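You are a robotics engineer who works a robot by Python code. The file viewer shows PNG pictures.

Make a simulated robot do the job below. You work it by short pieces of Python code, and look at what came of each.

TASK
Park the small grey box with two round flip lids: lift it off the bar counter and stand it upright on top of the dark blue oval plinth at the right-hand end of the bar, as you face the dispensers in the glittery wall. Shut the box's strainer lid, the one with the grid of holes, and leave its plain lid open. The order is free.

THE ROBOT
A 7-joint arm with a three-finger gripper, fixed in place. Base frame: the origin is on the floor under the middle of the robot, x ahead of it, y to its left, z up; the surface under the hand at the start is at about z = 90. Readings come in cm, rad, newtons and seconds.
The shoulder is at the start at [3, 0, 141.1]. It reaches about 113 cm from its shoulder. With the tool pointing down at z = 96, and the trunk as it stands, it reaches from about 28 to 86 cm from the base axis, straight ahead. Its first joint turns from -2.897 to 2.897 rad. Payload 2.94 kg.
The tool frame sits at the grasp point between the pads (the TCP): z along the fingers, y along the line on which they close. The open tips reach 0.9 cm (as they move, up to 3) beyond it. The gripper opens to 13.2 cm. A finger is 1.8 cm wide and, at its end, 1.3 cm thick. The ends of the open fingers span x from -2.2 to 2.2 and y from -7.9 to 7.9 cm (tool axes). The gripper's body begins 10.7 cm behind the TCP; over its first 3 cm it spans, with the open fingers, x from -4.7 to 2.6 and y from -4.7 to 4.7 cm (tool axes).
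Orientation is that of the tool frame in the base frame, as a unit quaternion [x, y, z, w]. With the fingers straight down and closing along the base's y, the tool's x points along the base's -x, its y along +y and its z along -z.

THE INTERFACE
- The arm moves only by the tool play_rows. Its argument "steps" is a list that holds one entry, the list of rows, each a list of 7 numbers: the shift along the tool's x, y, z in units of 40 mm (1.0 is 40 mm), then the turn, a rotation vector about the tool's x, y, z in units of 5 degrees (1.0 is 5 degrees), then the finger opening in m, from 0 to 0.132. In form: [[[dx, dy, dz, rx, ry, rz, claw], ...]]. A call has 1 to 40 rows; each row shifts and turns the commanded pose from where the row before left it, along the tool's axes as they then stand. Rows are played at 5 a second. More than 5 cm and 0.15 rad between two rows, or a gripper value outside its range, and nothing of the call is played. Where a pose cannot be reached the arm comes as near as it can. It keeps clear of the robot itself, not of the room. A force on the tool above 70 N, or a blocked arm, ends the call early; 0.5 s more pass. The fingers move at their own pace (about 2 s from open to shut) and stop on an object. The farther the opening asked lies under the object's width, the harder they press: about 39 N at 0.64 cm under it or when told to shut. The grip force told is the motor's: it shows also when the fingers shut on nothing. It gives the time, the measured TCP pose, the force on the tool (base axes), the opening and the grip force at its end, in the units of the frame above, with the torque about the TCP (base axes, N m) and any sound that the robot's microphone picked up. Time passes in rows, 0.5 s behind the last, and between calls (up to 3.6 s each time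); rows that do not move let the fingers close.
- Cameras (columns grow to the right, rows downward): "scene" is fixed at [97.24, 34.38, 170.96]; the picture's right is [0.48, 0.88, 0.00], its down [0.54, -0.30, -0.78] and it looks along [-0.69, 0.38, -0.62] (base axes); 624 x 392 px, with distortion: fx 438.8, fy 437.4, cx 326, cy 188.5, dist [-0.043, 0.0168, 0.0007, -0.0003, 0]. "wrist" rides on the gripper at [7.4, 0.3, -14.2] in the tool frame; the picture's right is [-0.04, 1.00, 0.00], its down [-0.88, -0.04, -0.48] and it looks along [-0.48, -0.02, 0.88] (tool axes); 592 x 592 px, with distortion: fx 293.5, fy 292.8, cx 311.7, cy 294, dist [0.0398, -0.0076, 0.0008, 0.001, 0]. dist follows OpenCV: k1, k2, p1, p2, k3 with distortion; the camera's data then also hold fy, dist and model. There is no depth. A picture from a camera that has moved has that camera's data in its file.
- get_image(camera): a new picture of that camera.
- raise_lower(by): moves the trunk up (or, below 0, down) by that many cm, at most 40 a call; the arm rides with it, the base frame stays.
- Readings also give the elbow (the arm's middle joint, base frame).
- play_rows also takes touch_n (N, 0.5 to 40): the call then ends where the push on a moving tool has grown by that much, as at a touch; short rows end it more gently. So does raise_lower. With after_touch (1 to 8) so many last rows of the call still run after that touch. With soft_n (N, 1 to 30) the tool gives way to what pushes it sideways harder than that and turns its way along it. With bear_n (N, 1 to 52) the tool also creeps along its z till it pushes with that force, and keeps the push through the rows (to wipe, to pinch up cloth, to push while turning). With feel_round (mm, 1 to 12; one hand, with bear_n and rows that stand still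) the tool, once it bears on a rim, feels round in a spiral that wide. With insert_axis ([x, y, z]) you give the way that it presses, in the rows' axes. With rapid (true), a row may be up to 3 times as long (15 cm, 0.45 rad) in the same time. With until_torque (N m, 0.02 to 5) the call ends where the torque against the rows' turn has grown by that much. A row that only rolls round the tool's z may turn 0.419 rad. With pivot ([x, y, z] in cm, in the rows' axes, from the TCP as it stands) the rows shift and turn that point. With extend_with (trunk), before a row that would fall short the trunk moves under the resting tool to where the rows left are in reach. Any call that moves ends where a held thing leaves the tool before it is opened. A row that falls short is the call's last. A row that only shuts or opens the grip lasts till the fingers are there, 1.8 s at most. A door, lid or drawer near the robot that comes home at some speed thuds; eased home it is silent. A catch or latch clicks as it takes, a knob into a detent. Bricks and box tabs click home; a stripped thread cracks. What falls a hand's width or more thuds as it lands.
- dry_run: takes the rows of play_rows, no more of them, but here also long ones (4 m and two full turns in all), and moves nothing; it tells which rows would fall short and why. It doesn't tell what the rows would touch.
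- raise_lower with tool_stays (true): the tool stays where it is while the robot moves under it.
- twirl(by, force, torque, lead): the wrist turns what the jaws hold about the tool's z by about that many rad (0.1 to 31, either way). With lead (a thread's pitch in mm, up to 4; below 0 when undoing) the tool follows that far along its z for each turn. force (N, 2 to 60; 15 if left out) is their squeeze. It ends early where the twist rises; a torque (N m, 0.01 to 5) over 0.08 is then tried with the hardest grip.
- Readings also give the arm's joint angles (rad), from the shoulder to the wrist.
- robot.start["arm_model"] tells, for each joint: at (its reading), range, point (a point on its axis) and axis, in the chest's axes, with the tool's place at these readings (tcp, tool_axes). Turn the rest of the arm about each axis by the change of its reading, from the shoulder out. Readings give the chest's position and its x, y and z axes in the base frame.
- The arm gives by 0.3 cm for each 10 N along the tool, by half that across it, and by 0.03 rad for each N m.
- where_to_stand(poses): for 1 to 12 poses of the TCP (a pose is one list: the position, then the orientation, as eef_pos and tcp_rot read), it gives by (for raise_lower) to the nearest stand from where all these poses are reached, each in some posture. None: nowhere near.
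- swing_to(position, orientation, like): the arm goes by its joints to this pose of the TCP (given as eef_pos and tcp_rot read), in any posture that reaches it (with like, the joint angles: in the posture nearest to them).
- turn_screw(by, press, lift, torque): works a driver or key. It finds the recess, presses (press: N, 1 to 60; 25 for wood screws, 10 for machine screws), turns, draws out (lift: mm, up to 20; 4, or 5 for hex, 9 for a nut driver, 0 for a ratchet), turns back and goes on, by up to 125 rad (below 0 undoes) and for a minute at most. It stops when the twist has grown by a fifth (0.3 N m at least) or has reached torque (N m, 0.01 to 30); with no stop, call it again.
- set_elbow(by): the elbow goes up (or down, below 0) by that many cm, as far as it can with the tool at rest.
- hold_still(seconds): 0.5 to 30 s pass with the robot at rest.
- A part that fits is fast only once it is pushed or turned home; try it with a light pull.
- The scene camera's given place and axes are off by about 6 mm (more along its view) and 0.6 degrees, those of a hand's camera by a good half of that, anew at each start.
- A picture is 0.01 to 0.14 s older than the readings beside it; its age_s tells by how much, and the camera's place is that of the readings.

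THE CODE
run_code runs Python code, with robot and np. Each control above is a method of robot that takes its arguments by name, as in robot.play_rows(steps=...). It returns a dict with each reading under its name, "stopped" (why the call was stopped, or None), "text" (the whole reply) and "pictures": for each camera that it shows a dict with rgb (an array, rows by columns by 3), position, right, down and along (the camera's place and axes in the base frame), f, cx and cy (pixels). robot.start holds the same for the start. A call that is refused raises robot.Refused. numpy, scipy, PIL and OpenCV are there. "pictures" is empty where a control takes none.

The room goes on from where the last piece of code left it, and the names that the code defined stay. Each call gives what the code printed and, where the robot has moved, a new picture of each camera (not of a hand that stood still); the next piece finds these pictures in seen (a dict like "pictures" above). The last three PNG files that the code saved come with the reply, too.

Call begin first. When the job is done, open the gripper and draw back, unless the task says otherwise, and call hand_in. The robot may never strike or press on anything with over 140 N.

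Request:
begin()

```text
The code runs in /workdir/runs/start0.
time_s: 0.0
eef_pos: [10.31, 58.04, 135.22]
tcp_rot: [0.0, 1.0, -0.001, -0.001]
contact_force: [0.3, 0.6, -0.1]
torque: [0.03, -0.02, -0.01]
gripper_width: 13.19
grasp_force: 0.0
joint angles: [-1.449, 0.265, 0.234, 1.618, 0.0, 1.021, 1.449]
elbow: [5.48, 19.96, 180.11]
trunk travel left (down, up): [-47.5, 6.5]
chest position: [0.25, 0.78, 140.99]
chest axes: [[1.0, -0.0002, -0.001], [0.0002, 1.0, -0.0052], [0.001, 0.0052, 1.0]]
at 0 s; pictures: scene, wrist
```

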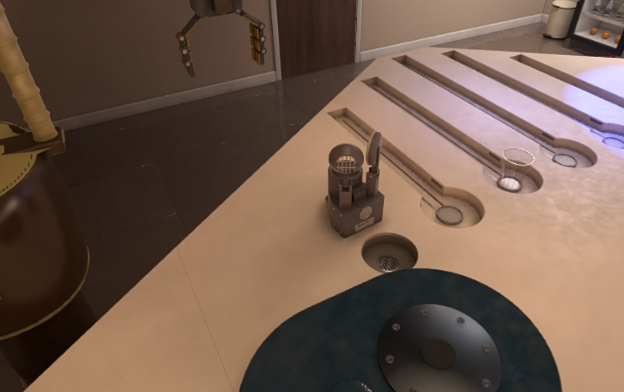

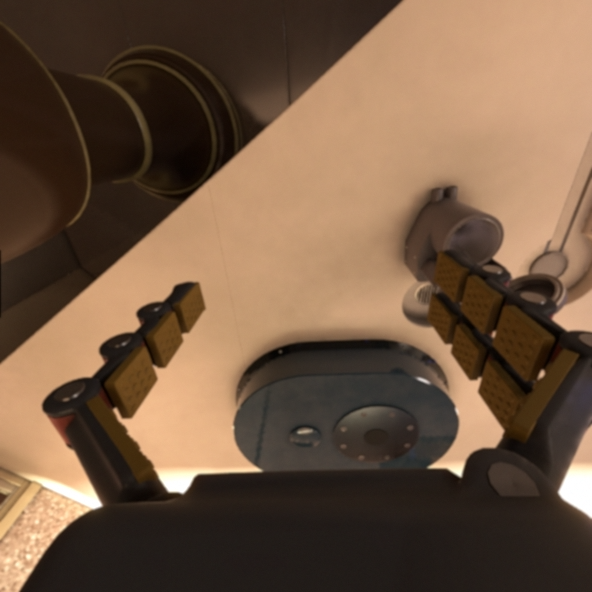

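```python
import cv2, json
from PIL import Image
s=robot.start
print(s.keys())
for k,v in s.items():
    if k not in('pictures','text'): print(k,v)
for c,p in s['pictures'].items():
    print(c,{k:v for k,v in p.items() if k!='rgb'})
im=s['pictures']['scene']['rgb']
Image.fromarray(im).resize((1872,1176),Image.LANCZOS).save('a.png')
Image.fromarray(im[110:290,290:470]).resize((1080,1080),Image.LANCZOS).save('b.png')
Image.fromarray(s['pictures']['wrist']['rgb']).resize((1184,1184),Image.LANCZOS).save('c.png')
```

```text
dict_keys(['stopped', 'text', 'time_s', 'eef_pos', 'tcp_rot', 'contact_force', 'torque', 'gripper_width', 'grasp_force', 'joint angles', 'elbow', 'trunk travel left (down, up)', 'chest position', 'chest axes', 'pictures', 'arm_model'])
stopped None
time_s 0.0
eef_pos [10.31, 58.04, 135.22]
tcp_rot [0.0, 1.0, -0.001, -0.001]
contact_force [0.3, 0.6, -0.1]
torque [0.03, -0.02, -0.01]
gripper_width 13.19
grasp_force 0.0
joint angles [-1.449, 0.265, 0.234, 1.618, 0.0, 1.021, 1.449]
elbow [5.48, 19.96, 180.11]
trunk travel left (down, up) [-47.5, 6.5]
chest position [0.25, 0.78, 140.99]
chest axes [[1.0, -0.0002, -0.001], [0.0002, 1.0, -0.0052], [0.001, 0.0052, 1.0]]
arm_model {'at': [-1.44897, 0.26581, 0.23335, 1.61792, 0.00052, 1.02049, 1.44897], 'range': [[-2.86234, 2.86234], [-1.46608, 2.05949], [-0.45379, 1.65806], [0.03491, 2.56563], [-2.86234, 2.86234], [-2.00713, 2.00713], [-3.00197, 3.00197]], 'point': [[2.87, -0.64, -17.69], [2.85, -0.73, 0.11], [3.54, 4.99, 21.71], [5.27, 19.15, 39.43], [6.91, 32.51, 36.19], [9.84, 56.4, 21.73], [9.85, 56.46, 14.73]], 'axis': [[0.001, 0.0052, -1.0], [-0.9926, 0.1215, -0.0004], [-0.9926, 0.1215, -0.0004], [-0.9926, 0.1215, -0.0004], [0.1044, 0.8508, -0.515], [-0.9926, 0.1218, 0.0], [0.0012, 0.0093, -1.0]], 'slides':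 [False, False, False, False, False, False, False], 'tcp': [9.87, 56.64, -5.06], 'tool_axes': [[-1.0, 0.0002, -0.0012], [0.0002, 1.0, 0.0093], [0.0012, 0.0093, -1.0]]}
scene {'position': array([ 97.24,  34.38, 170.96]), 'right': array([0.4825, 0.8759, 0.    ]), 'down': array([ 0.5445, -0.2999, -0.7833]), 'along': array([-0.6861,  0.3779, -0.6216]), 'f': 438.8, 'cx': 326.0, 'cy': 188.5, 'fy': 437.4, 'dist': array([-0.043 ,  0.0168,  0.0007, -0.0003,  0.    ]), 'model': 'radial', 'age_s': 0.021}
wrist {'position': array([  2.77,  58.34, 149.49]), 'right': array([ 0.0432,  0.999 , -0.    ]), 'down': array([ 0.8794, -0.0381,  0.4745]), 'along': array([ 0.4741, -0.0206, -0.8802]), 'f': 293.5, 'cx': 311.7, 'cy': 294.0, 'fy': 292.8, 'dist': array([ 0.0398, -0.0076,  0.0008,  0.001 ,  0.    ]), 'model': 'radial', 'age_s': 0.033}
at 0 s; pictures: a.png, b.png, c.png
```

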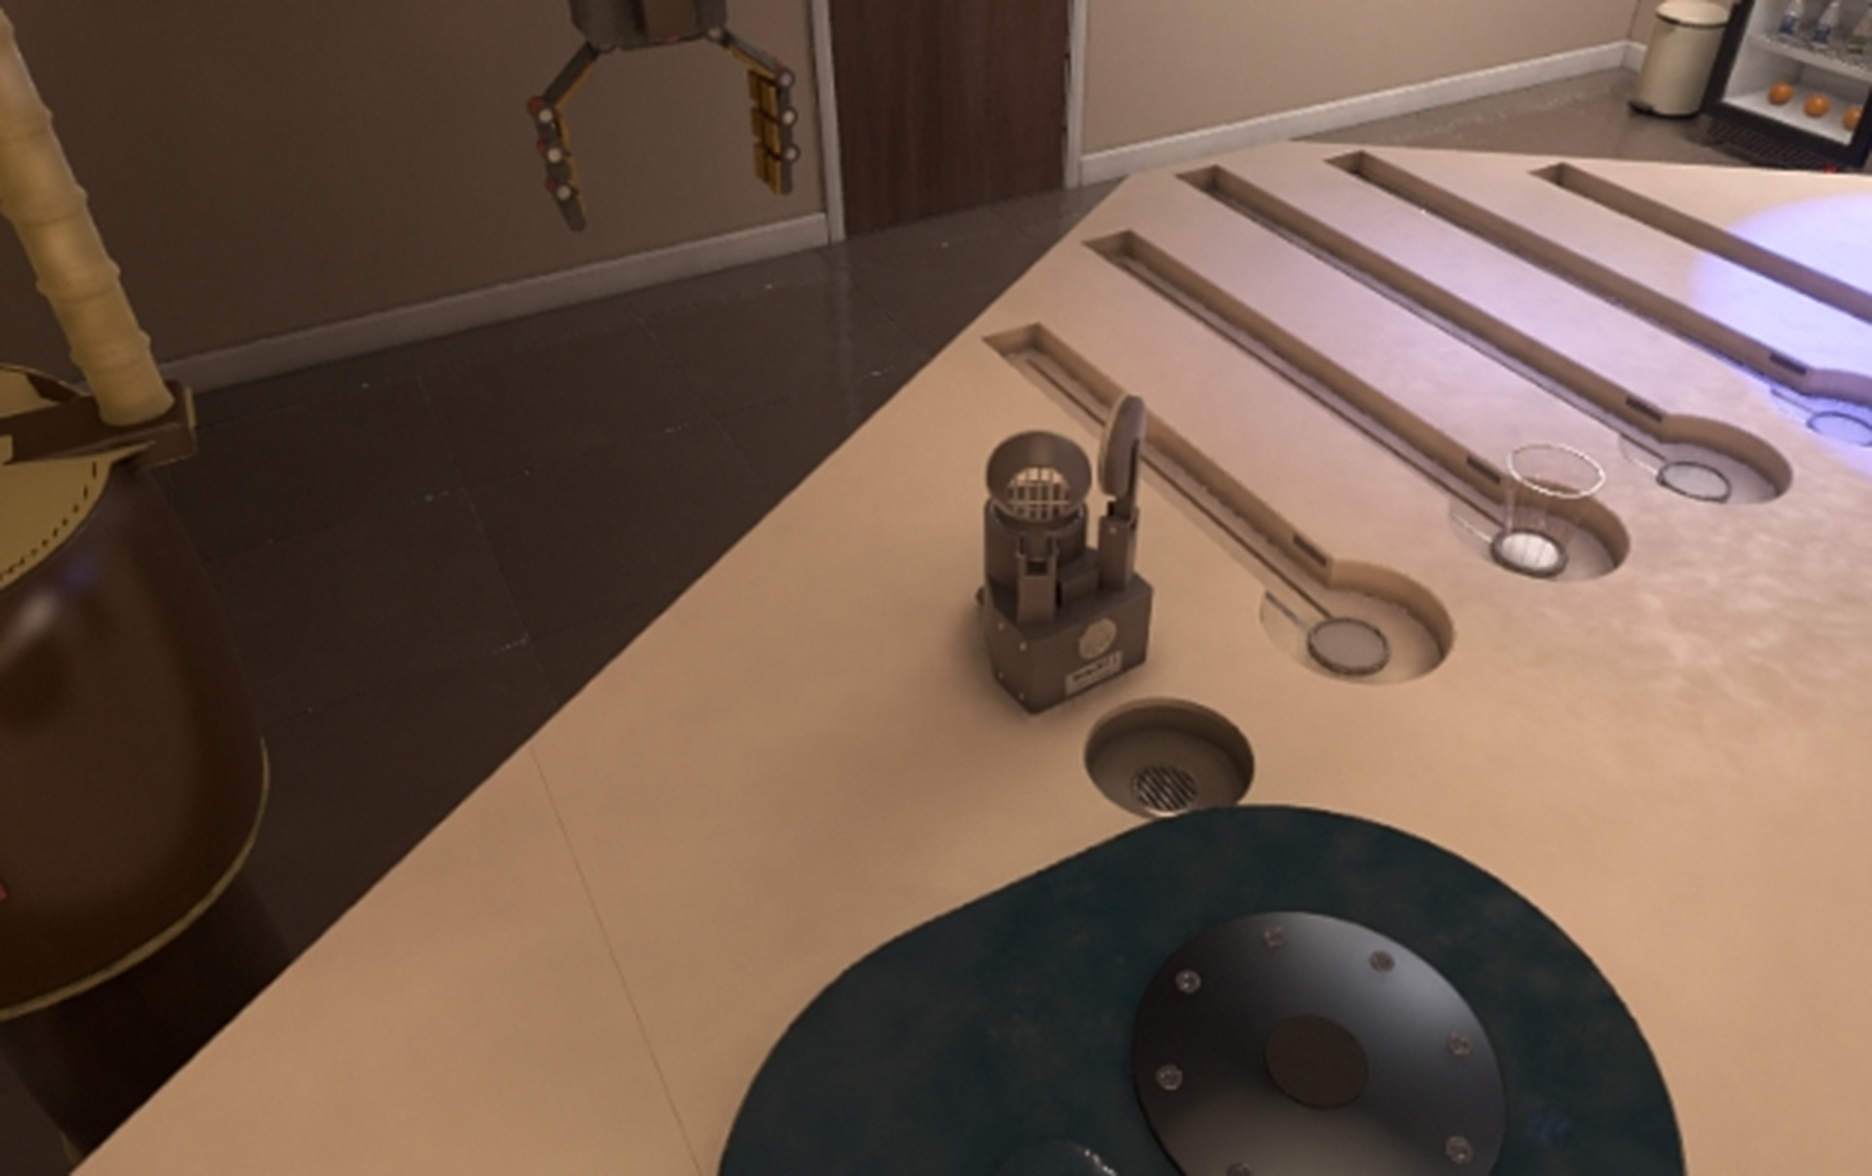

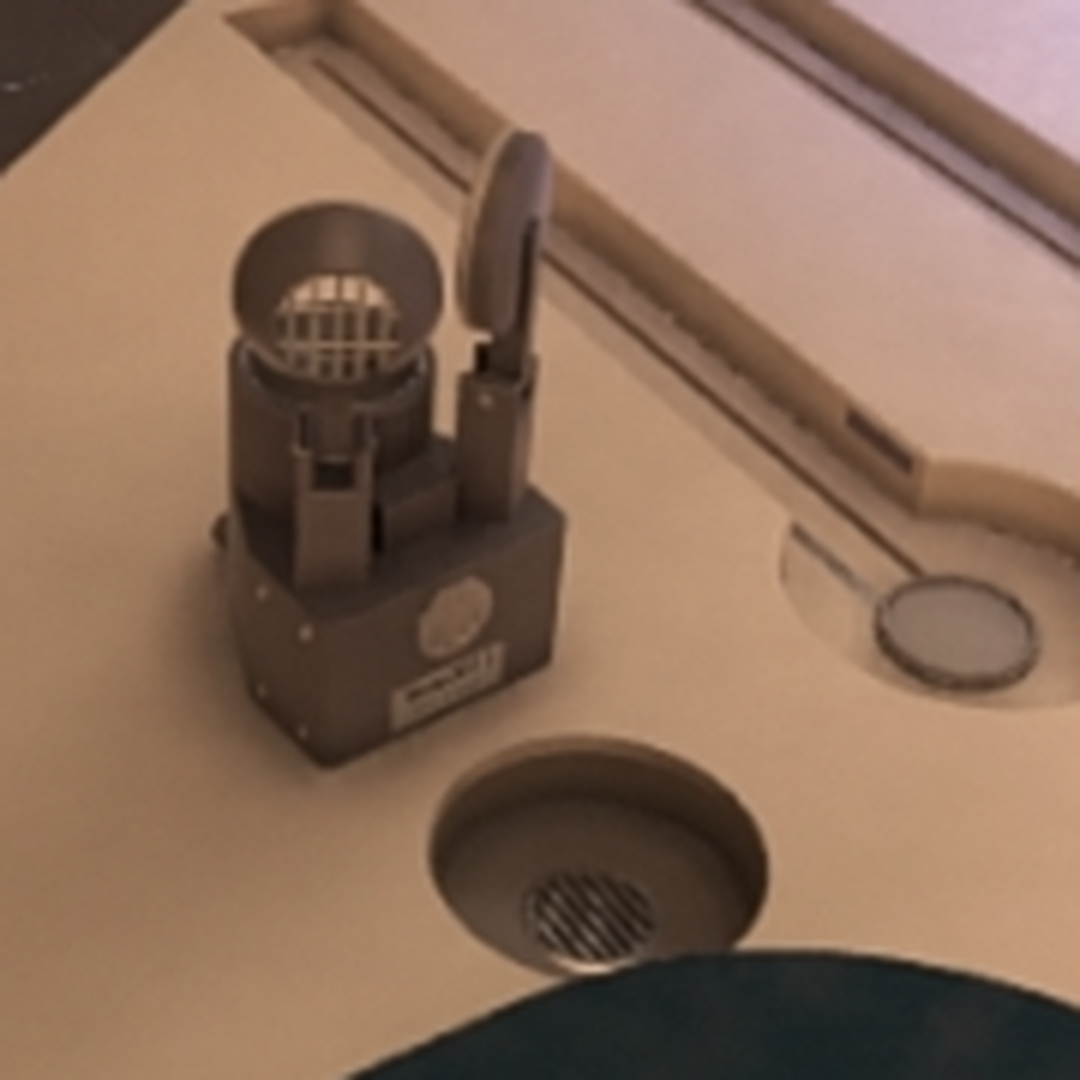

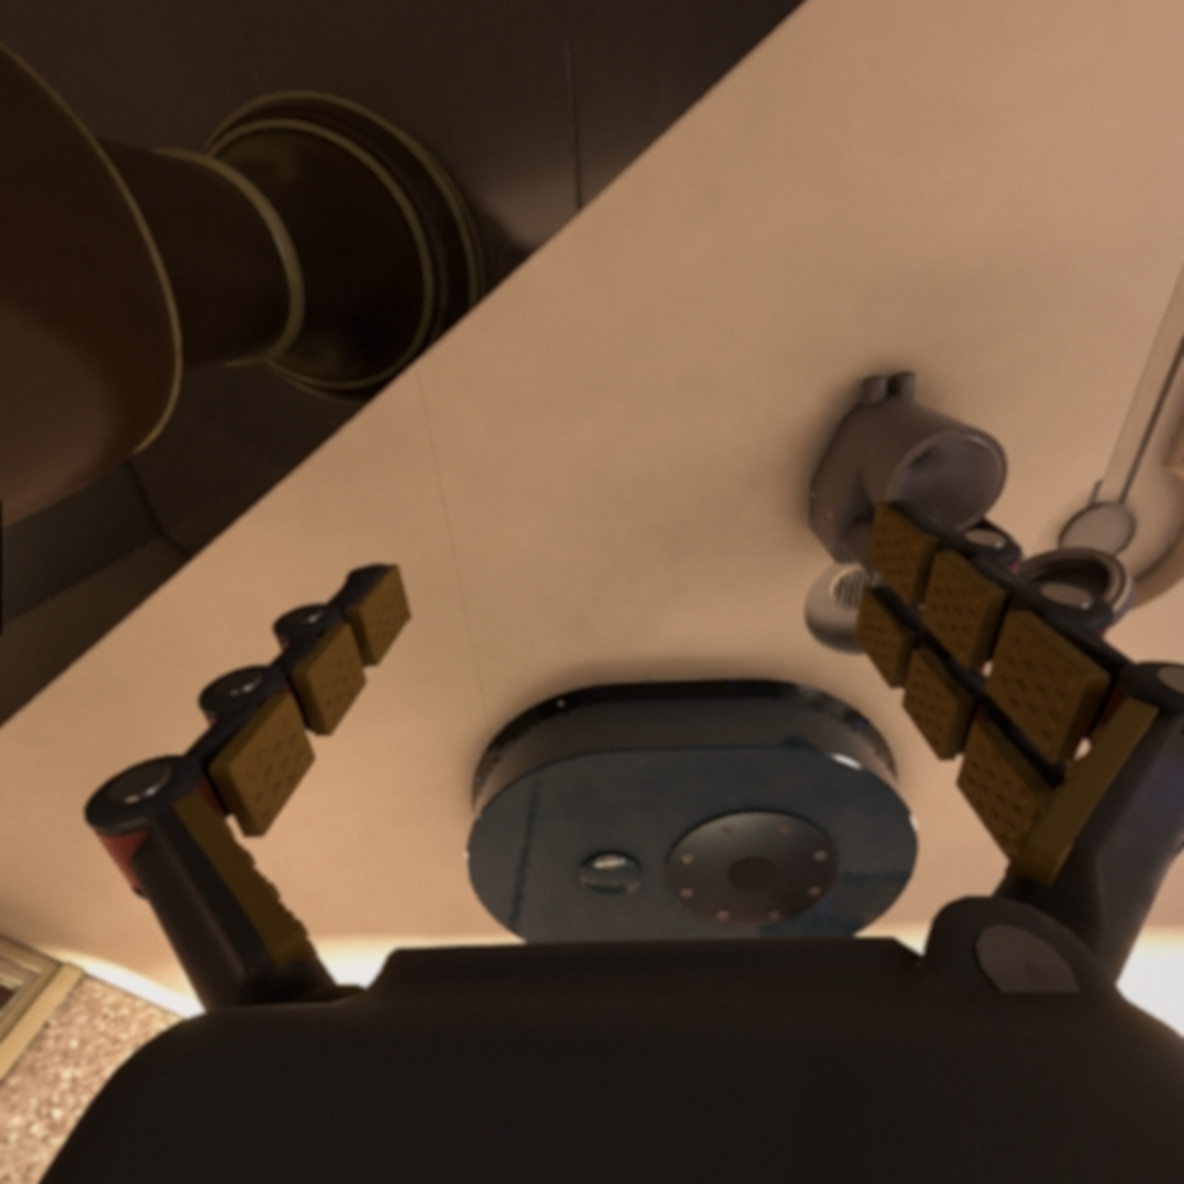

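```python
from scipy.spatial.transform import Rotation as Rot
from scipy.optimize import least_squares
np.set_printoptions(precision=2,suppress=True)
def Kmat(p): return np.array([[p['f'],0,p['cx']],[0,p['fy'],p['cy']],[0,0,1]])
def Rcam(p): return np.array([p['right'],p['down'],p['along']])
def ray(p,uv):
    n=cv2.undistortPoints(np.array([[uv]],float),Kmat(p),np.array(p['dist']))[0,0]
    d=Rcam(p).T@np.array([n[0],n[1],1.]); return np.array(p['position'],float),d/np.linalg.norm(d)
def onz(p,uv,z):
    o,d=ray(p,uv); return o+d*(z-o[2])/d[2]
def proj(p,P):
    P=np.atleast_2d(np.array(P,float)); c=(P-p['position'])@Rcam(p).T
    return cv2.projectPoints(c,np.zeros(3),np.zeros(3),Kmat(p),np.array(p['dist']))[0][:,0]
def tri(obs):
    A=np.zeros((3,3));b=np.zeros(3)
    for p,uv in obs:
        o,d=ray(p,uv);M=np.eye(3)-np.outer(d,d);A+=M;b+=M@o
    X=np.linalg.solve(A,b)
    return X,[np.round(proj(p,X)[0]-uv,1) for p,uv in obs]
def crop(p,x0,y0,x1,y1,name,sc=None,gamma=1.0,grid=20):
    im=p['rgb'][y0:y1,x0:x1]
    sc=sc or int(1100/max(x1-x0,y1-y0))
    im=(255*(im/255.)**gamma).astype(np.uint8)
    o=cv2.resize(im,None,fx=sc,fy=sc,interpolation=cv2.INTER_CUBIC)
    if grid:
        for x in range((x0//grid+1)*grid,x1,grid):
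            X=int((x-x0+.5)*sc);cv2.line(o,(X,0),(X,10),(0,255,0),1);cv2.putText(o,str(x),(X-14,24),0,.45,(0,255,0),1)
        for y in range((y0//grid+1)*grid,y1,grid):
            Y=int((y-y0+.5)*sc);cv2.line(o,(0,Y),(10,Y),(0,255,0),1);cv2.putText(o,str(y),(12,Y+4),0,.45,(0,255,0),1)
    Image.fromarray(o).save(name); return o
S0=s['pictures']['scene'];W0=s['pictures']['wrist']
for n,uv in dict(c1=(344.5,237.5),c2=(382,220),c0=(332,225),drain=(389,252)).items(): print(n,onz(S0,uv,90))
print('dome',tri([(S0,(439,353)),(W0,(376,437))]))
print('drain',tri([(S0,(388,262)),(W0,(426,294))]))
print('ring',tri([(S0,(449,215)),(W0,(549,264))]))
print('cup',tri([(S0,(345,171)),(W0,(476,240))]))
for z in (95,100,105):
    print(z,[onz(W0,uv,z) for uv in [(235,425),(458,425),(340,374),(305,436)]])
```

```text
c1 [28.22 77.89 90.  ]
c2 [27.36 90.28 90.  ]
c0 [22.52 77.38 90.  ]
drain [38.07 85.05 90.  ]
dome (array([ 70.29,  71.62, 101.12]), [array([-0.6,  0.4]), array([0.5, 0.3])])
drain (array([38.12, 84.87, 86.24]), [array([-0.8,  0.5]), array([1. , 0.3])])
ring (array([ 31.54, 111.29,  85.93]), [array([-0.2,  0.2]), array([0.4, 0.1])])
cup (array([ 18.72,  83.54, 103.62]), [array([ 0.9, -0.7]), array([-2. , -0.4])])
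95 [array([72.07, 34.26, 95.  ]), array([74.29, 94.98, 95.  ]), array([54.83, 63.05, 95.  ]), array([77.56, 53.18, 95.  ])]
100 [array([ 65.71,  36.47, 100.  ]), array([ 67.73,  91.62, 100.  ]), array([ 50.05,  62.62, 100.  ]), array([ 70.7 ,  53.66, 100.  ])]
105 [array([ 59.35,  38.68, 105.  ]), array([ 61.16,  88.25, 105.  ]), array([ 45.27,  62.18, 105.  ]), array([ 63.84,  54.13, 105.  ])]
at 0 s; pictures: none, as the robot has not moved
```

```python
state={'r':robot.start,'w':0.132}
def cur():
    r=state['r']; return np.array(r['eef_pos']),Rot.from_quat(r['tcp_rot'])
def mkrows(p0,R0,p1,R1,w,step=2.0,ang=5.0,nmin=1):
    p1=np.array(p1,float)
    rv=(R0.inv()*R1).as_rotvec()
    n=max(nmin,int(np.ceil(np.linalg.norm(p1-p0)/step)),int(np.ceil(np.degrees(np.linalg.norm(rv))/ang)))
    rows=[];R=R0
    for i in range(n):
        d=R.inv().apply((p1-p0)/n)/4
        rows.append([*map(float,d),*map(float,np.degrees(rv/n)/5),float(w)])
        R=R*Rot.from_rotvec(rv/n)
    return rows
def rep(r):
    state['r']=r
    print('stop',r['stopped'],'pos',r['eef_pos'],'rot',r['tcp_rot'],'F',r['contact_force'],'T',r['torque'],'w',r['gripper_width'],'gf',r['grasp_force'],'q',r['joint angles'],'el',r['elbow'])
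    for l in r['text'].split('\n'):
        if not l.startswith(('time_s','eef_pos','tcp_rot','contact_force','torque','gripper_width','grasp_force','joint angles','elbow','trunk travel','chest')): print('  |',l)
    return r
def play(rows,**k):
    r=None
    for i in range(0,len(rows),40):
        r=rep(robot.play_rows(steps=[rows[i:i+40]],**k))
        if r['stopped']: break
    return r
def move(p1,R1=None,w=None,step=2.0,ang=5.0,**k):
    p0,R0=cur()
    if R1 is None:R1=R0
    if w is not None: state['w']=w
    return play(mkrows(p0,R0,p1,R1,state['w'],step,ang),**k)
def dry(p1,R1=None):
    p0,R0=cur()
    if R1 is None:R1=R0
    rows=mkrows(p0,R0,p1,R1,state['w'],4,8)
    print(robot.dry_run(steps=[rows[:40]])['text'])
Rdown=Rot.from_quat([0,1,0,0])
def Rz(d): return Rot.from_euler('z',d,degrees=True)
def Rtool(z,y):
    z=np.array(z,float);z/=np.linalg.norm(z);y=np.array(y,float);y-=z*(y@z);y/=np.linalg.norm(y)
    return Rot.from_matrix(np.array([np.cross(y,z),y,z]).T)
def snap(c='wrist'):
    return robot.get_image(camera=c)['pictures'][c]
for z in (110,113,116): print(onz(S0,(377,132),z),onz(S0,(346,144),z))
dry([15,80,130],Rdown)
```

```text
[ 15.17  95.16 110.  ] [ 16.29  84.83 110.  ]
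[ 19.21  92.16 113.  ] [ 20.27  82.34 113.  ]
[ 23.25  89.17 116.  ] [ 24.26  79.86 116.  ]
would fall short: row 5, 6 (row 5: the arm would meet the robot's body; short by 2.0 cm and 0.0 rad; no clear posture reaches the last pose from here; it does with the tool turned by [0.192, 0.192, 0.0] rad about the base axes; with extend_with the robot looks for a place from which the rows are in reach)
at 0 s; pictures: scene, wrist
```

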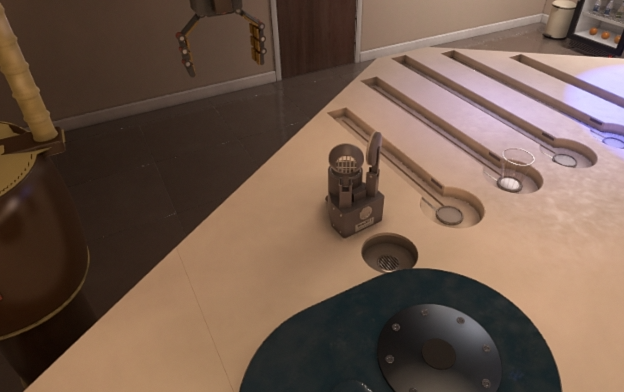

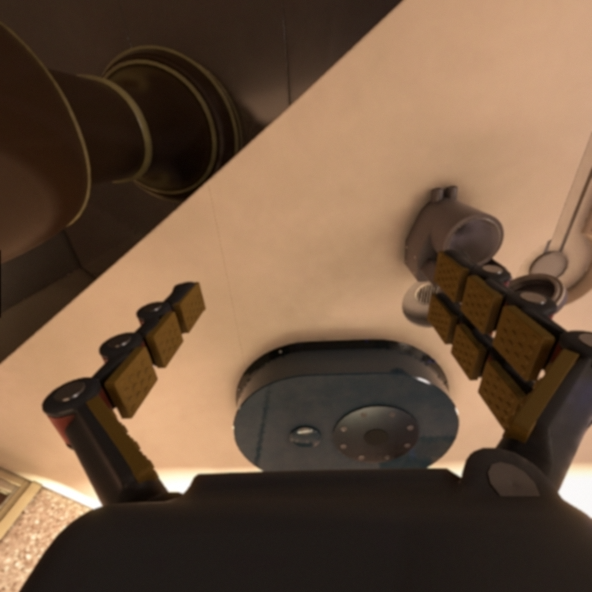

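```python
Rx=lambda d:Rot.from_euler('x',d,degrees=True)
Ry=lambda d:Rot.from_euler('y',d,degrees=True)
for P,R in [([13,75,130],Rx(15)*Rdown),([13,80,128],Rx(10)*Rdown),([15,83,125],Rdown),([20,83,102],Rdown),([20,83,102],Rx(30)*Rdown),([20,83,96],Rx(60)*Rdown),([60,45,110],Rdown)]:
    print(P,R.as_quat());dry(P,R)
    print('   ',robot.where_to_stand(poses=[[*P,*map(float,R.as_quat())]])['text'])
```

```text
[13, 75, 130] [0.   0.99 0.13 0.  ]
every row is in reach
    by: 0.0
[13, 80, 128] [0.   1.   0.09 0.  ]
would fall short: row 6 (row 6: the arm would meet the robot's body; short by 1.0 cm and 0.0 rad; no clear posture reaches the last pose from here; it does with the tool turned by [0.0, 0.262, 0.052] rad about the base axes; with extend_with the robot looks for a place from which the rows are in reach)
    by: None
[15, 83, 125] [0. 1. 0. 0.]
would fall short: row 5, 6, 7 (row 5: the arm would meet the robot's body; short by 1.0 cm and 0.0 rad; no clear posture reaches the last pose from here; it does with the tool turned by [0.192, 0.192, 0.0] rad about the base axes; with extend_with the robot looks for a place from which the rows are in reach)
    by: None
[20, 83, 102] [0. 1. 0. 0.]
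every row is in reach
    by: None
[20, 83, 102] [0.   0.97 0.26 0.  ]
every row is in reach
    by: -10.0
[20, 83, 96] [0.   0.87 0.5  0.  ]
every row is in reach
    by: 0.0
[60, 45, 110] [0. 1. 0. 0.]
every row is in reach
    by: 0.0
at 0 s; pictures: scene, wrist
```

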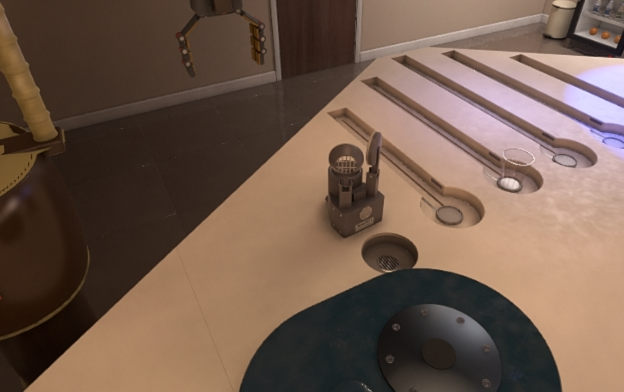

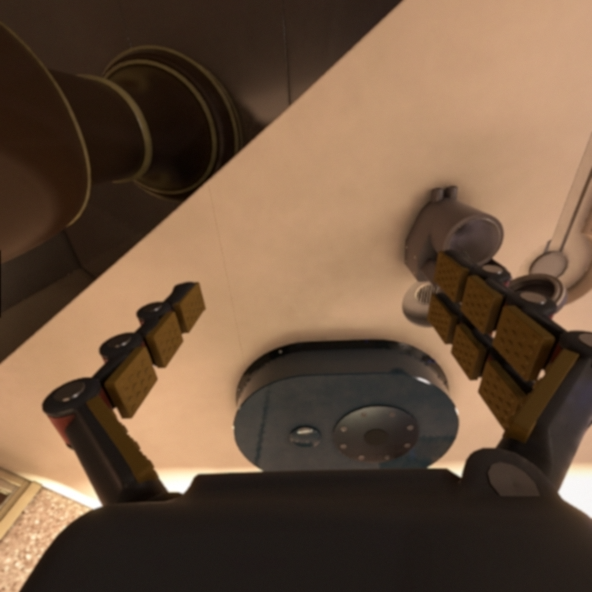

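```python
move([13,75,128],Rx(18)*Rdown)
W1=snap();crop(W1,200,150,450,400,'a.png',gamma=0.7)
```

```text
stop None pos [12.73, 74.83, 128.33] rot [0.001, 0.988, 0.156, -0.001] F [-0.3, -0.2, -0.7] T [0.01, -0.03, -0.02] w 13.19 gf 0.0 q [-1.426, 0.513, 0.264, 1.379, 0.073, 0.67, 1.375] el [7.57, 29.6, 173.52]
  | joints allow a turn about the tool's z of: [1.571, -4.363]
at 3 s; pictures: scene, wrist, a.png
```

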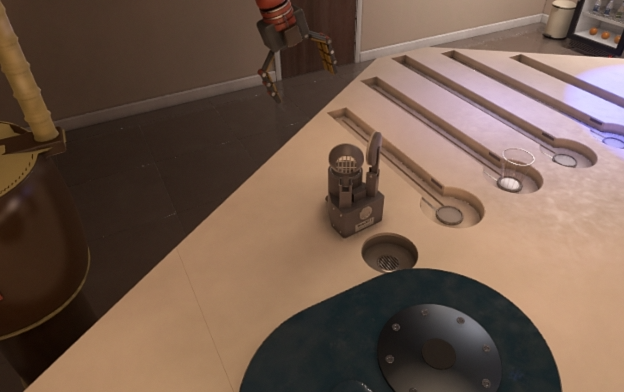

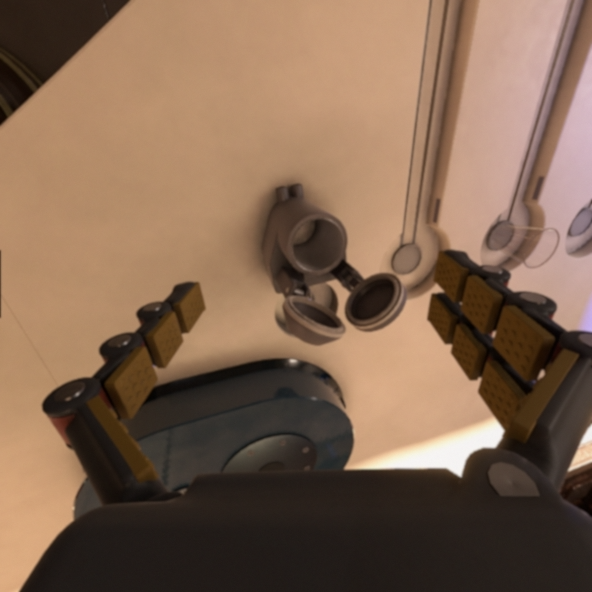

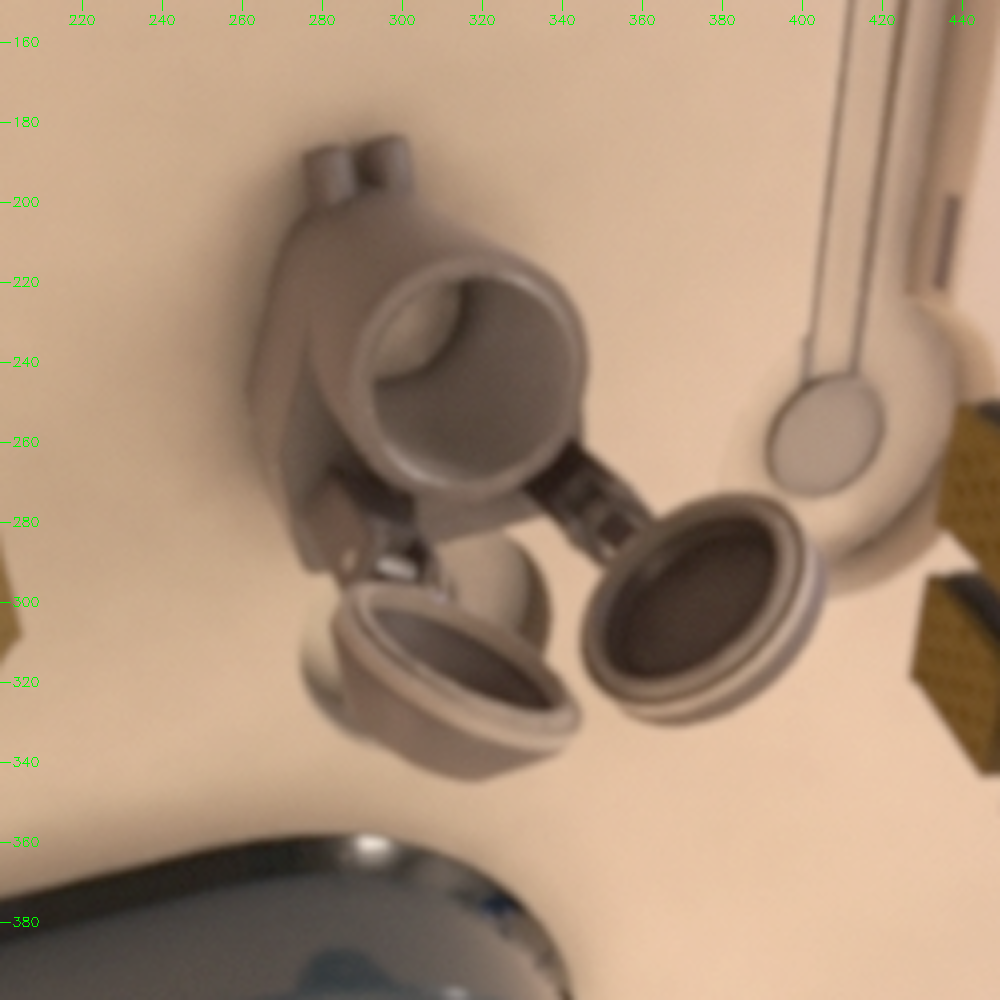

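```python
def go(p1,R1=None,w=None,step=2.0,ang=5.0,**k):
    p0,R0=cur()
    if R1 is None:R1=R0
    rows=mkrows(p0,R0,p1,R1,state['w'] if w is None else w,4,8)
    t=robot.dry_run(steps=[rows[:40]])['text']
    if 'every row is in reach' not in t:
        print('NOT GOING:',t); return None
    return move(p1,R1,w,step,ang,**k)
go([5,76,124],Rx(15)*Rdown)
go([5,81,113],Rx(15)*Rdown)
W2=snap();crop(W2,170,170,470,470,'a.png',gamma=0.7)
```

```text
NOT GOING: would fall short: row 1, 2, 3 (row 1: the arm would meet the robot's body; short by 2.0 cm and 0.017 rad; no clear posture reaches the last pose from here; it does with the tool turned by [0.0, 0.506, 0.14] rad about the base axes; with extend_with the robot looks for a place from which the rows are in reach)
NOT GOING: would fall short: row 2, 3, 4, 5 (row 2: the arm would meet the robot's body; short by 3.7 cm and 0.017 rad; no clear posture reaches the last pose from here; it does with the tool turned by [0.0, 0.506, 0.14] rad about the base axes; with extend_with the robot looks for a place from which the rows are in reach)
at 3 s; pictures: scene, wrist, a.png
```

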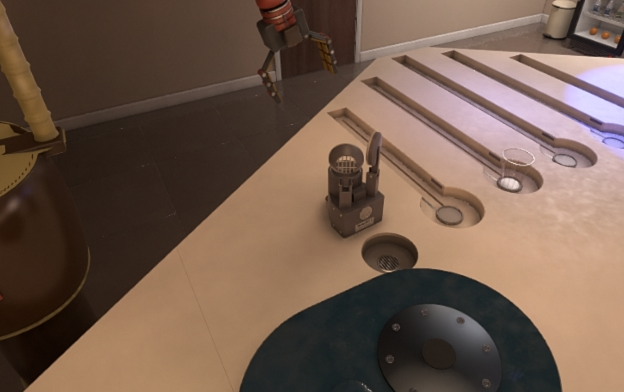

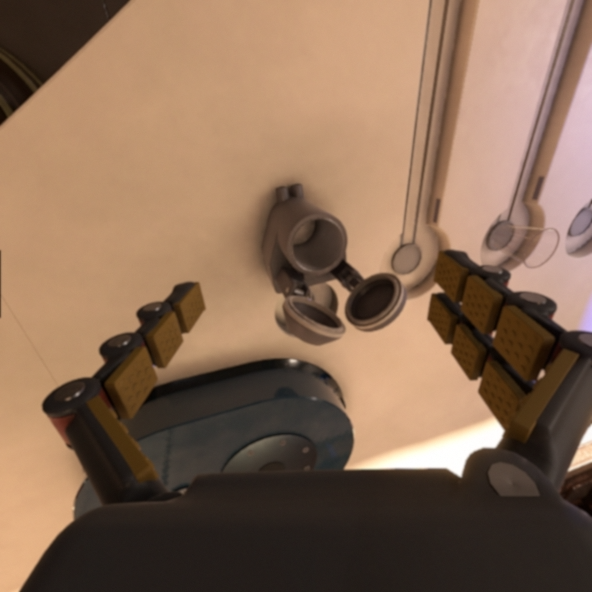

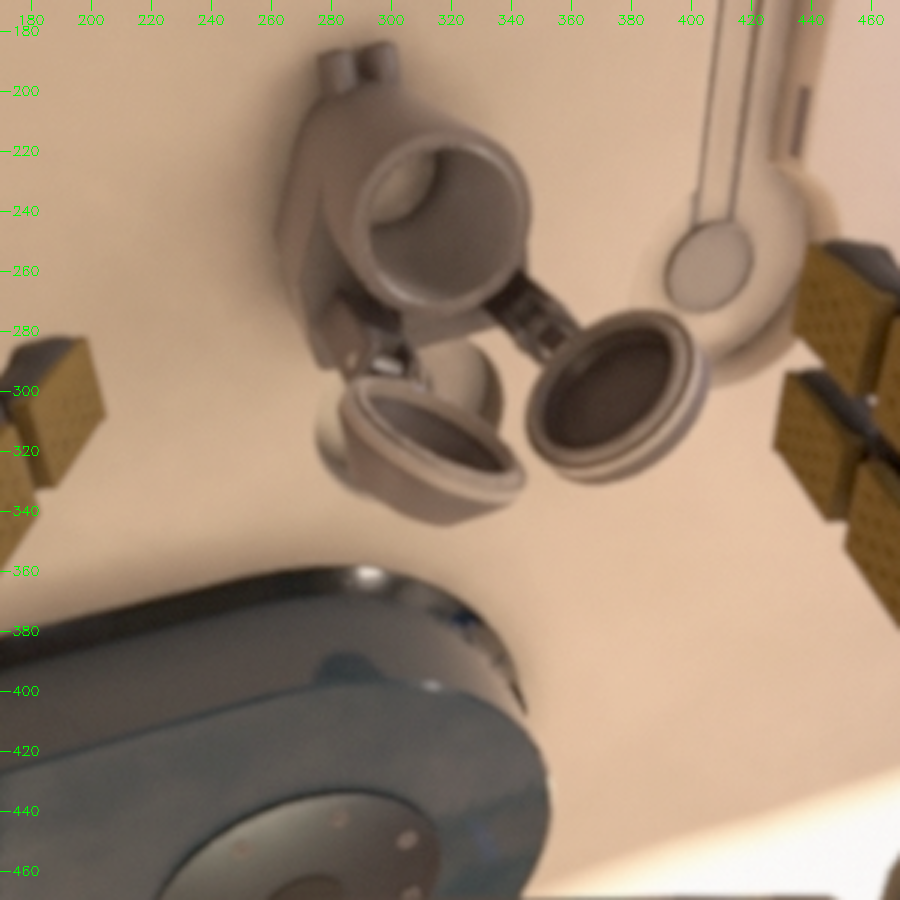

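```python
go([17,68,122],Rx(10)*Rz(60)*Rdown)
go([18,70,113],Rx(15)*Rz(75)*Rdown)
W2=snap();crop(W2,170,170,470,470,'a.png',gamma=0.7)
```

```text
stop None pos [17.12, 68.05, 121.76] rot [-0.501, 0.861, 0.075, 0.046] F [0.6, 0.8, 0.4] T [-0.03, -0.03, -0.01] w 13.19 gf 0.1 q [-1.354, 0.499, 0.337, 1.45, 0.054, 0.677, 0.262] el [9.43, 29.43, 173.02]
  | joints allow a turn about the tool's z of: [2.618, -3.142]
stop None pos [17.93, 69.98, 112.98] rot [-0.601, 0.788, 0.103, 0.078] F [-0.3, 0.1, 0.3] T [0.02, -0.01, 0.01] w 13.19 gf 0.0 q [-1.339, 0.597, 0.412, 1.419, 0.134, 0.456, -0.077] el [10.94, 33.13, 168.11]
  | joints allow a turn about the tool's z of: [2.967, -2.793]
at 8 s; pictures: scene, wrist, a.png
```

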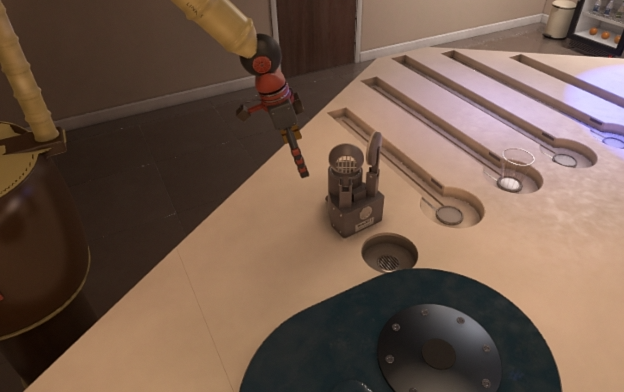

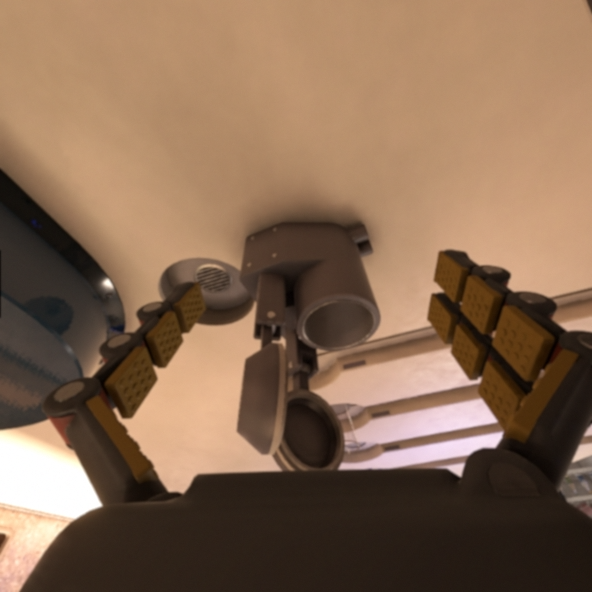

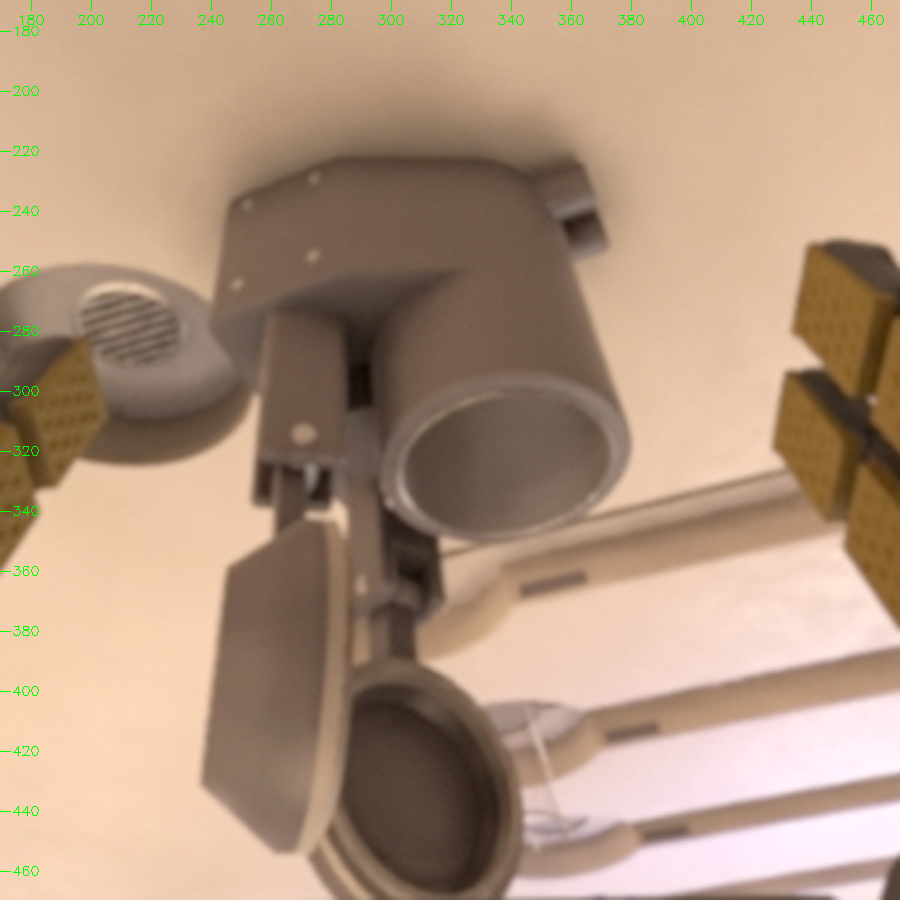

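```python
go([28,66,117],Rx(12)*Rz(100)*Rdown)
go([33,72,116],Rz(25)*Rx(10)*Rz(100)*Rdown)
W3=snap();crop(W3,170,170,470,470,'a.png',gamma=0.7)
```

```text
stop None pos [27.97, 66.01, 116.98] rot [0.762, -0.639, -0.068, -0.081] F [0.2, 0.6, 0.5] T [0.03, -0.01, -0.01] w 13.19 gf 0.0 q [-1.178, 0.55, 0.396, 1.407, 0.145, 0.592, -0.681] el [15.31, 30.04, 169.97]
  | joints allow a turn about the tool's z of: [3.665, -2.269]
stop None pos [33.08, 72.09, 115.99] rot [0.884, -0.459, -0.069, -0.051] F [0.3, 0.5, -1.5] T [0.02, -0.01, -0.01] w 13.19 gf 0.0 q [-1.129, 0.806, 0.281, 1.093, 0.18, 0.853, -1.164] el [19.17, 34.29, 163.18]
  | joints allow a turn about the tool's z of: [4.014, -1.745]
at 12 s; pictures: scene, wrist, a.png
```

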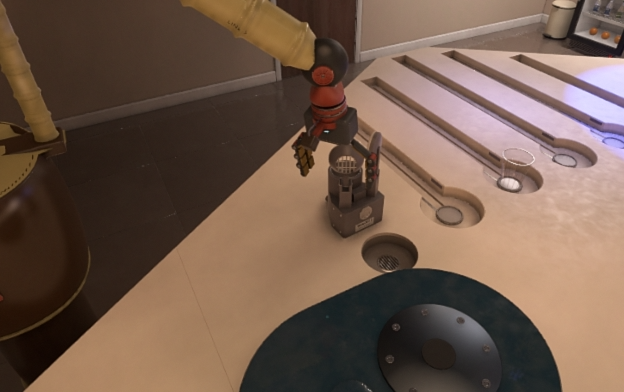

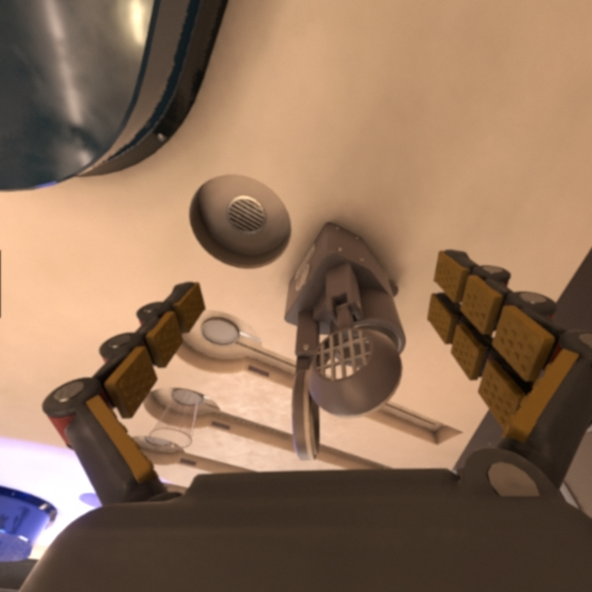

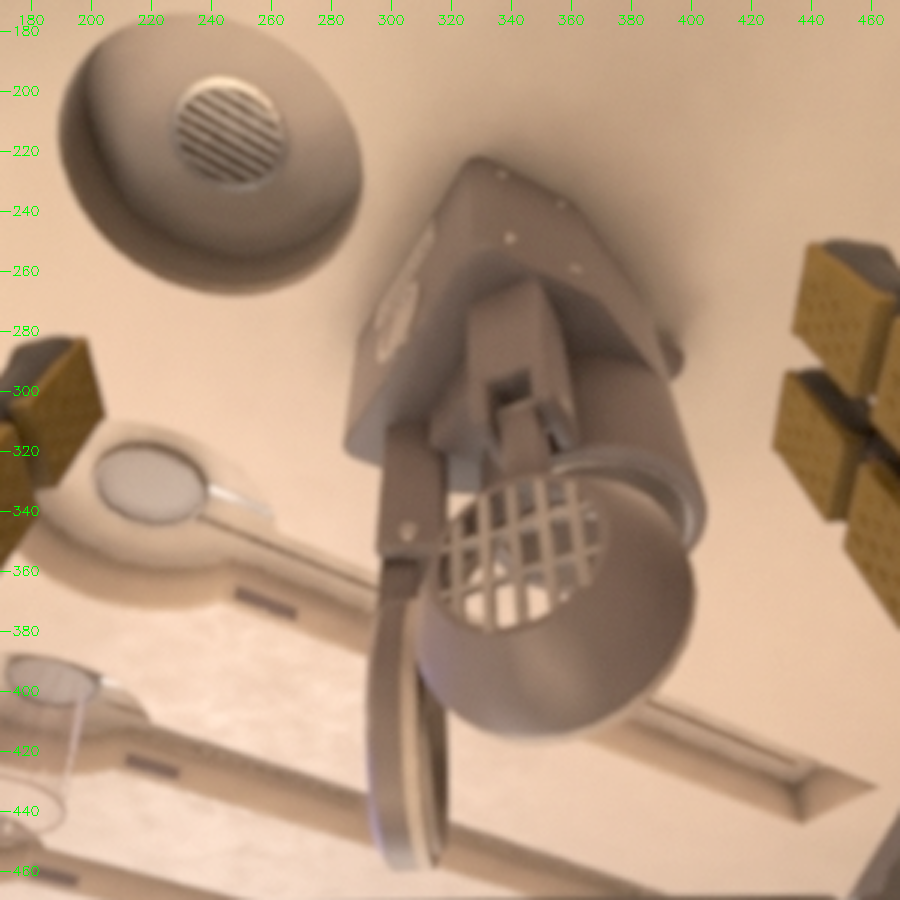

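```python
c3=lambda X,Y:(170+X/3-.5+1/6,170+Y/3-.5+1/6)
c4=lambda X,Y:(200+X/4-.5+1/8,150+Y/4-.5+1/8)
cs=lambda X,Y:(290+X/6-.5,110+Y/6-.5)
F={'sBF':[(W2,c3(247,205)),(W3,c3(503,174)),(S0,cs(303,732))],
'sBB':[(W2,c3(315,178)),(W3,c3(563,204)),(S0,cs(262,690))],
'sTF':[(W2,c3(237,284)),(W3,c3(510,237)),(S0,cs(306,632))],
'sTB':[(W2,c3(313,256)),(W3,c3(576,268)),(S0,cs(263,592))],
'pinP':[(W2,c3(362,583)),(W3,c3(407,530)),(S0,cs(486,401))],
'pinS':[(W2,c3(304,433)),(W1,c4(349,557))],
'drain':[(W2,c3(129,324)),(W3,c3(229,133)),(S0,cs(588,918))],
'ring':[(W1,c4(826,435)),(W3,c3(151,482)),(S0,cs(957,633))]}
for k,o in F.items():
    print(k,tri(o)); 
    if len(o)>2: print('    wrist only',tri(o[:2]))
def circ(c,n,r,N=720):
    n=np.array(n,float);n/=np.linalg.norm(n);a=np.cross(n,[0.3,0.5,0.81]);a/=np.linalg.norm(a);b=np.cross(n,a)
    t=np.linspace(0,2*np.pi,N);return np.array(c)+r*(np.outer(np.cos(t),a)+np.outer(np.sin(t),b))
def cres(c,n,r,obs):
    out=[]
    for p,pts in obs:
        q=proj(p,circ(c,n,r))
        for uv in pts: out.append(np.min(np.linalg.norm(q-uv,axis=1)))
    return np.array(out)
obs=[(W1,[c4(*x) for x in [(588,362),(570,298),(480,257),(385,298),(350,385),(375,470),(445,502),(545,468)]]),
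     (W2,[c3(*x) for x in [(632,440),(600,393),(520,372),(430,400),(383,470),(410,520),(490,543),(590,510)]]),
     (W3,[c3(*x) for x in [(707,515),(690,478),(640,450),(580,445)]])]
f=least_squares(lambda x:cres(x[:3],[0,0,1],x[3],obs),[18.7,83.5,103.6,4]);print('cup',f.x,f.fun)
```

```text
sBF (array([26.45, 77.41, 91.22]), [array([ 0.4, -1.9]), array([-2.7, -0.2]), array([-0.5, -0.9])])
    wrist only (array([26.35, 77.04, 92.09]), [array([-0.6, -0.8]), array([-0.3,  0.9])])
sBB (array([23.22, 77.16, 91.2 ]), [array([ 0.2, -2. ]), array([-2.9, -0. ]), array([-0.5, -0.9])])
    wrist only (array([23.18, 76.78, 92.1 ]), [array([-0.7, -1.1]), array([-0.3,  1.1])])
sTF (array([26.43, 77.39, 97.03]), [array([ 0.4, -1.7]), array([-2.9, -0.2]), array([-0.6, -0.9])])
    wrist only (array([26.33, 77.05, 97.7 ]), [array([-0.5, -0.8]), array([-0.2,  0.8])])
sTB (array([23.25, 77.14, 96.99]), [array([ 0. , -2.2]), array([-3.,  0.]), array([-0.5, -1. ])])
    wrist only (array([23.2 , 76.81, 97.68]), [array([-0.8, -1.2]), array([-0.3,  1.2])])
pinP (array([ 25.06,  86.83, 105.03]), [array([-0. , -2.1]), array([-2.3, -0.6]), array([-0.3, -1.3])])
    wrist only (array([ 24.98,  86.45, 105.49]), [array([-0.4, -0.7]), array([-0.1,  0.8])])
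pinS (array([ 23.81,  77.8 , 105.95]), [array([-1.3,  1. ]), array([-0.3, -1. ])])
drain (array([37.61, 85.23, 85.65]), [array([ 0.4, -0.9]), array([-1.7,  0.2]), array([-0.5, -0.3])])
    wrist only (array([37.39, 84.83, 86.31]), [array([-0.4, -0.5]), array([-0.1,  0.6])])
ring (array([ 31.65, 110.88,  86.27]), [array([-0. , -0.8]), array([-1.9,  0.2]), array([-0.8, -0. ])])
    wrist only (array([ 31.48, 110.3 ,  86.8 ]), [array([-0.8, -0.4]), array([-0.8,  0.7])])
cup [ 18.5   82.88 104.83   4.4 ] [0.13 0.31 2.51 1.55 1.11 1.47 1.81 2.13 1.93 1.03 0.34 1.52 3.14 1.75
 0.1  0.38 0.02 0.46 1.31 2.23]
at 12 s; pictures: none, as the robot has not moved
```

```python
def adj(p,x):
    # x: 3 shifts (camera axes, cm), 3 turns (rad)
    q=dict(p);R=Rcam(p);q['position']=np.array(p['position'])+R.T@x[:3]
    R2=Rot.from_rotvec(x[3:6]).as_matrix()@R
    q['right'],q['down'],q['along']=R2;return q
F['drain']+= [(W0,(426,294))]
F['ring']+= [(W0,(549.3,263.5))]
F['dome']=[(S0,(438.7,353.5)),(W0,(375.5,437))]
F['gr1']=[(S0,(327.7,112.7)),(W3,c3(877,787))]
F['tag']=[(W1,c4(947,243)),(W2,c3(553,585)),(W3,c3(266,603)),(S0,cs(880,440))]
keys=list(F)
X0=np.concatenate([tri(F[k])[0] for k in keys])
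def A(p,x): return adj(p,x[6:12]) if p['f']>400 else adj(p,x[:6])
cupobs=obs
def res(x):
    r=[x[:3]/0.35,x[3:6]/0.006,x[6:9]/0.6,x[9:12]/0.0105]
    for i,k in enumerate(keys):
        for p,uv in F[k]: r.append((proj(A(p,x),x[12+3*i:15+3*i])[0]-uv)/0.6)
    return np.concatenate(r)
f=least_squares(res,np.r_[np.zeros(12),X0]);cal=f.x[:12]
print(cal[:3],np.degrees(cal[3:6]),cal[6:9],np.degrees(cal[9:12]))
C=lambda p:A(p,cal)
for k in keys: print(k,tri([(C(p),uv) for p,uv in F[k]]))
f=least_squares(lambda x:cres(x[:3],[0,0,1],x[3],[(C(p),u) for p,u in cupobs]),[18.7,83.5,103.6,4]);print('cup',f.x,f.fun)
```

```text
[-0.18 -0.19 -0.24] [ 0.03  0.11 -0.24] [-0.15  0.02 -0.32] [-0.21  0.08 -0.78]
sBF (array([26.58, 76.97, 91.71]), [array([-0.1, -0.3]), array([ 0. , -0.1]), array([ 0.1, -0.1])])
sBB (array([23.37, 76.74, 91.7 ]), [array([-0.2, -0.5]), array([-0.2,  0.2]), array([ 0. , -0.1])])
sTF (array([26.57, 77.  , 97.43]), [array([0. , 0.2]), array([-0. ,  0.1]), array([-0.1,  0.1])])
sTB (array([23.4 , 76.76, 97.41]), [array([-0.3, -0.3]), array([-0.1,  0.4]), array([-0.,  0.])])
pinP (array([ 25.28,  86.5 , 105.28]), [array([-0.1, -0.3]), array([-0.1, -0.2]), array([ 0.1, -0.2])])
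pinS (array([ 23.89,  77.63, 105.67]), [array([ 0.3, -0.2]), array([0. , 0.3])])
drain (array([37.77, 84.51, 86.31]), [array([-1.3,  0.2]), array([ 0.3, -0.5]), array([-0.1, -0. ]), array([ 0.8, -0.6])])
ring (array([ 31.62, 110.82,  86.11]), [array([ 0.3, -0.7]), array([0.6, 0.5]), array([0.1, 0.2]), array([-0.9,  1.1])])
dome (array([ 70.13,  70.98, 101.19]), [array([-0.3,  0.2]), array([0.2, 0.1])])
gr1 (array([-37.87, 109.5 ,  87.53]), [array([-0.2, -0.1]), array([-0.3, -0.1])])
tag (array([ 20.58, 114.76,  89.1 ]), [array([0.3, 0.4]), array([ 0. , -0.5]), array([-0.1,  0.5]), array([-0.1,  0.1])])
cup [ 18.57  82.88 104.57   4.42] [0.67 0.16 0.77 0.48 0.23 1.43 0.74 0.67 1.04 0.26 0.2  0.88 1.48 0.51
 0.53 0.27 1.03 0.99 0.21 1.57]
at 12 s; pictures: none, as the robot has not moved
```

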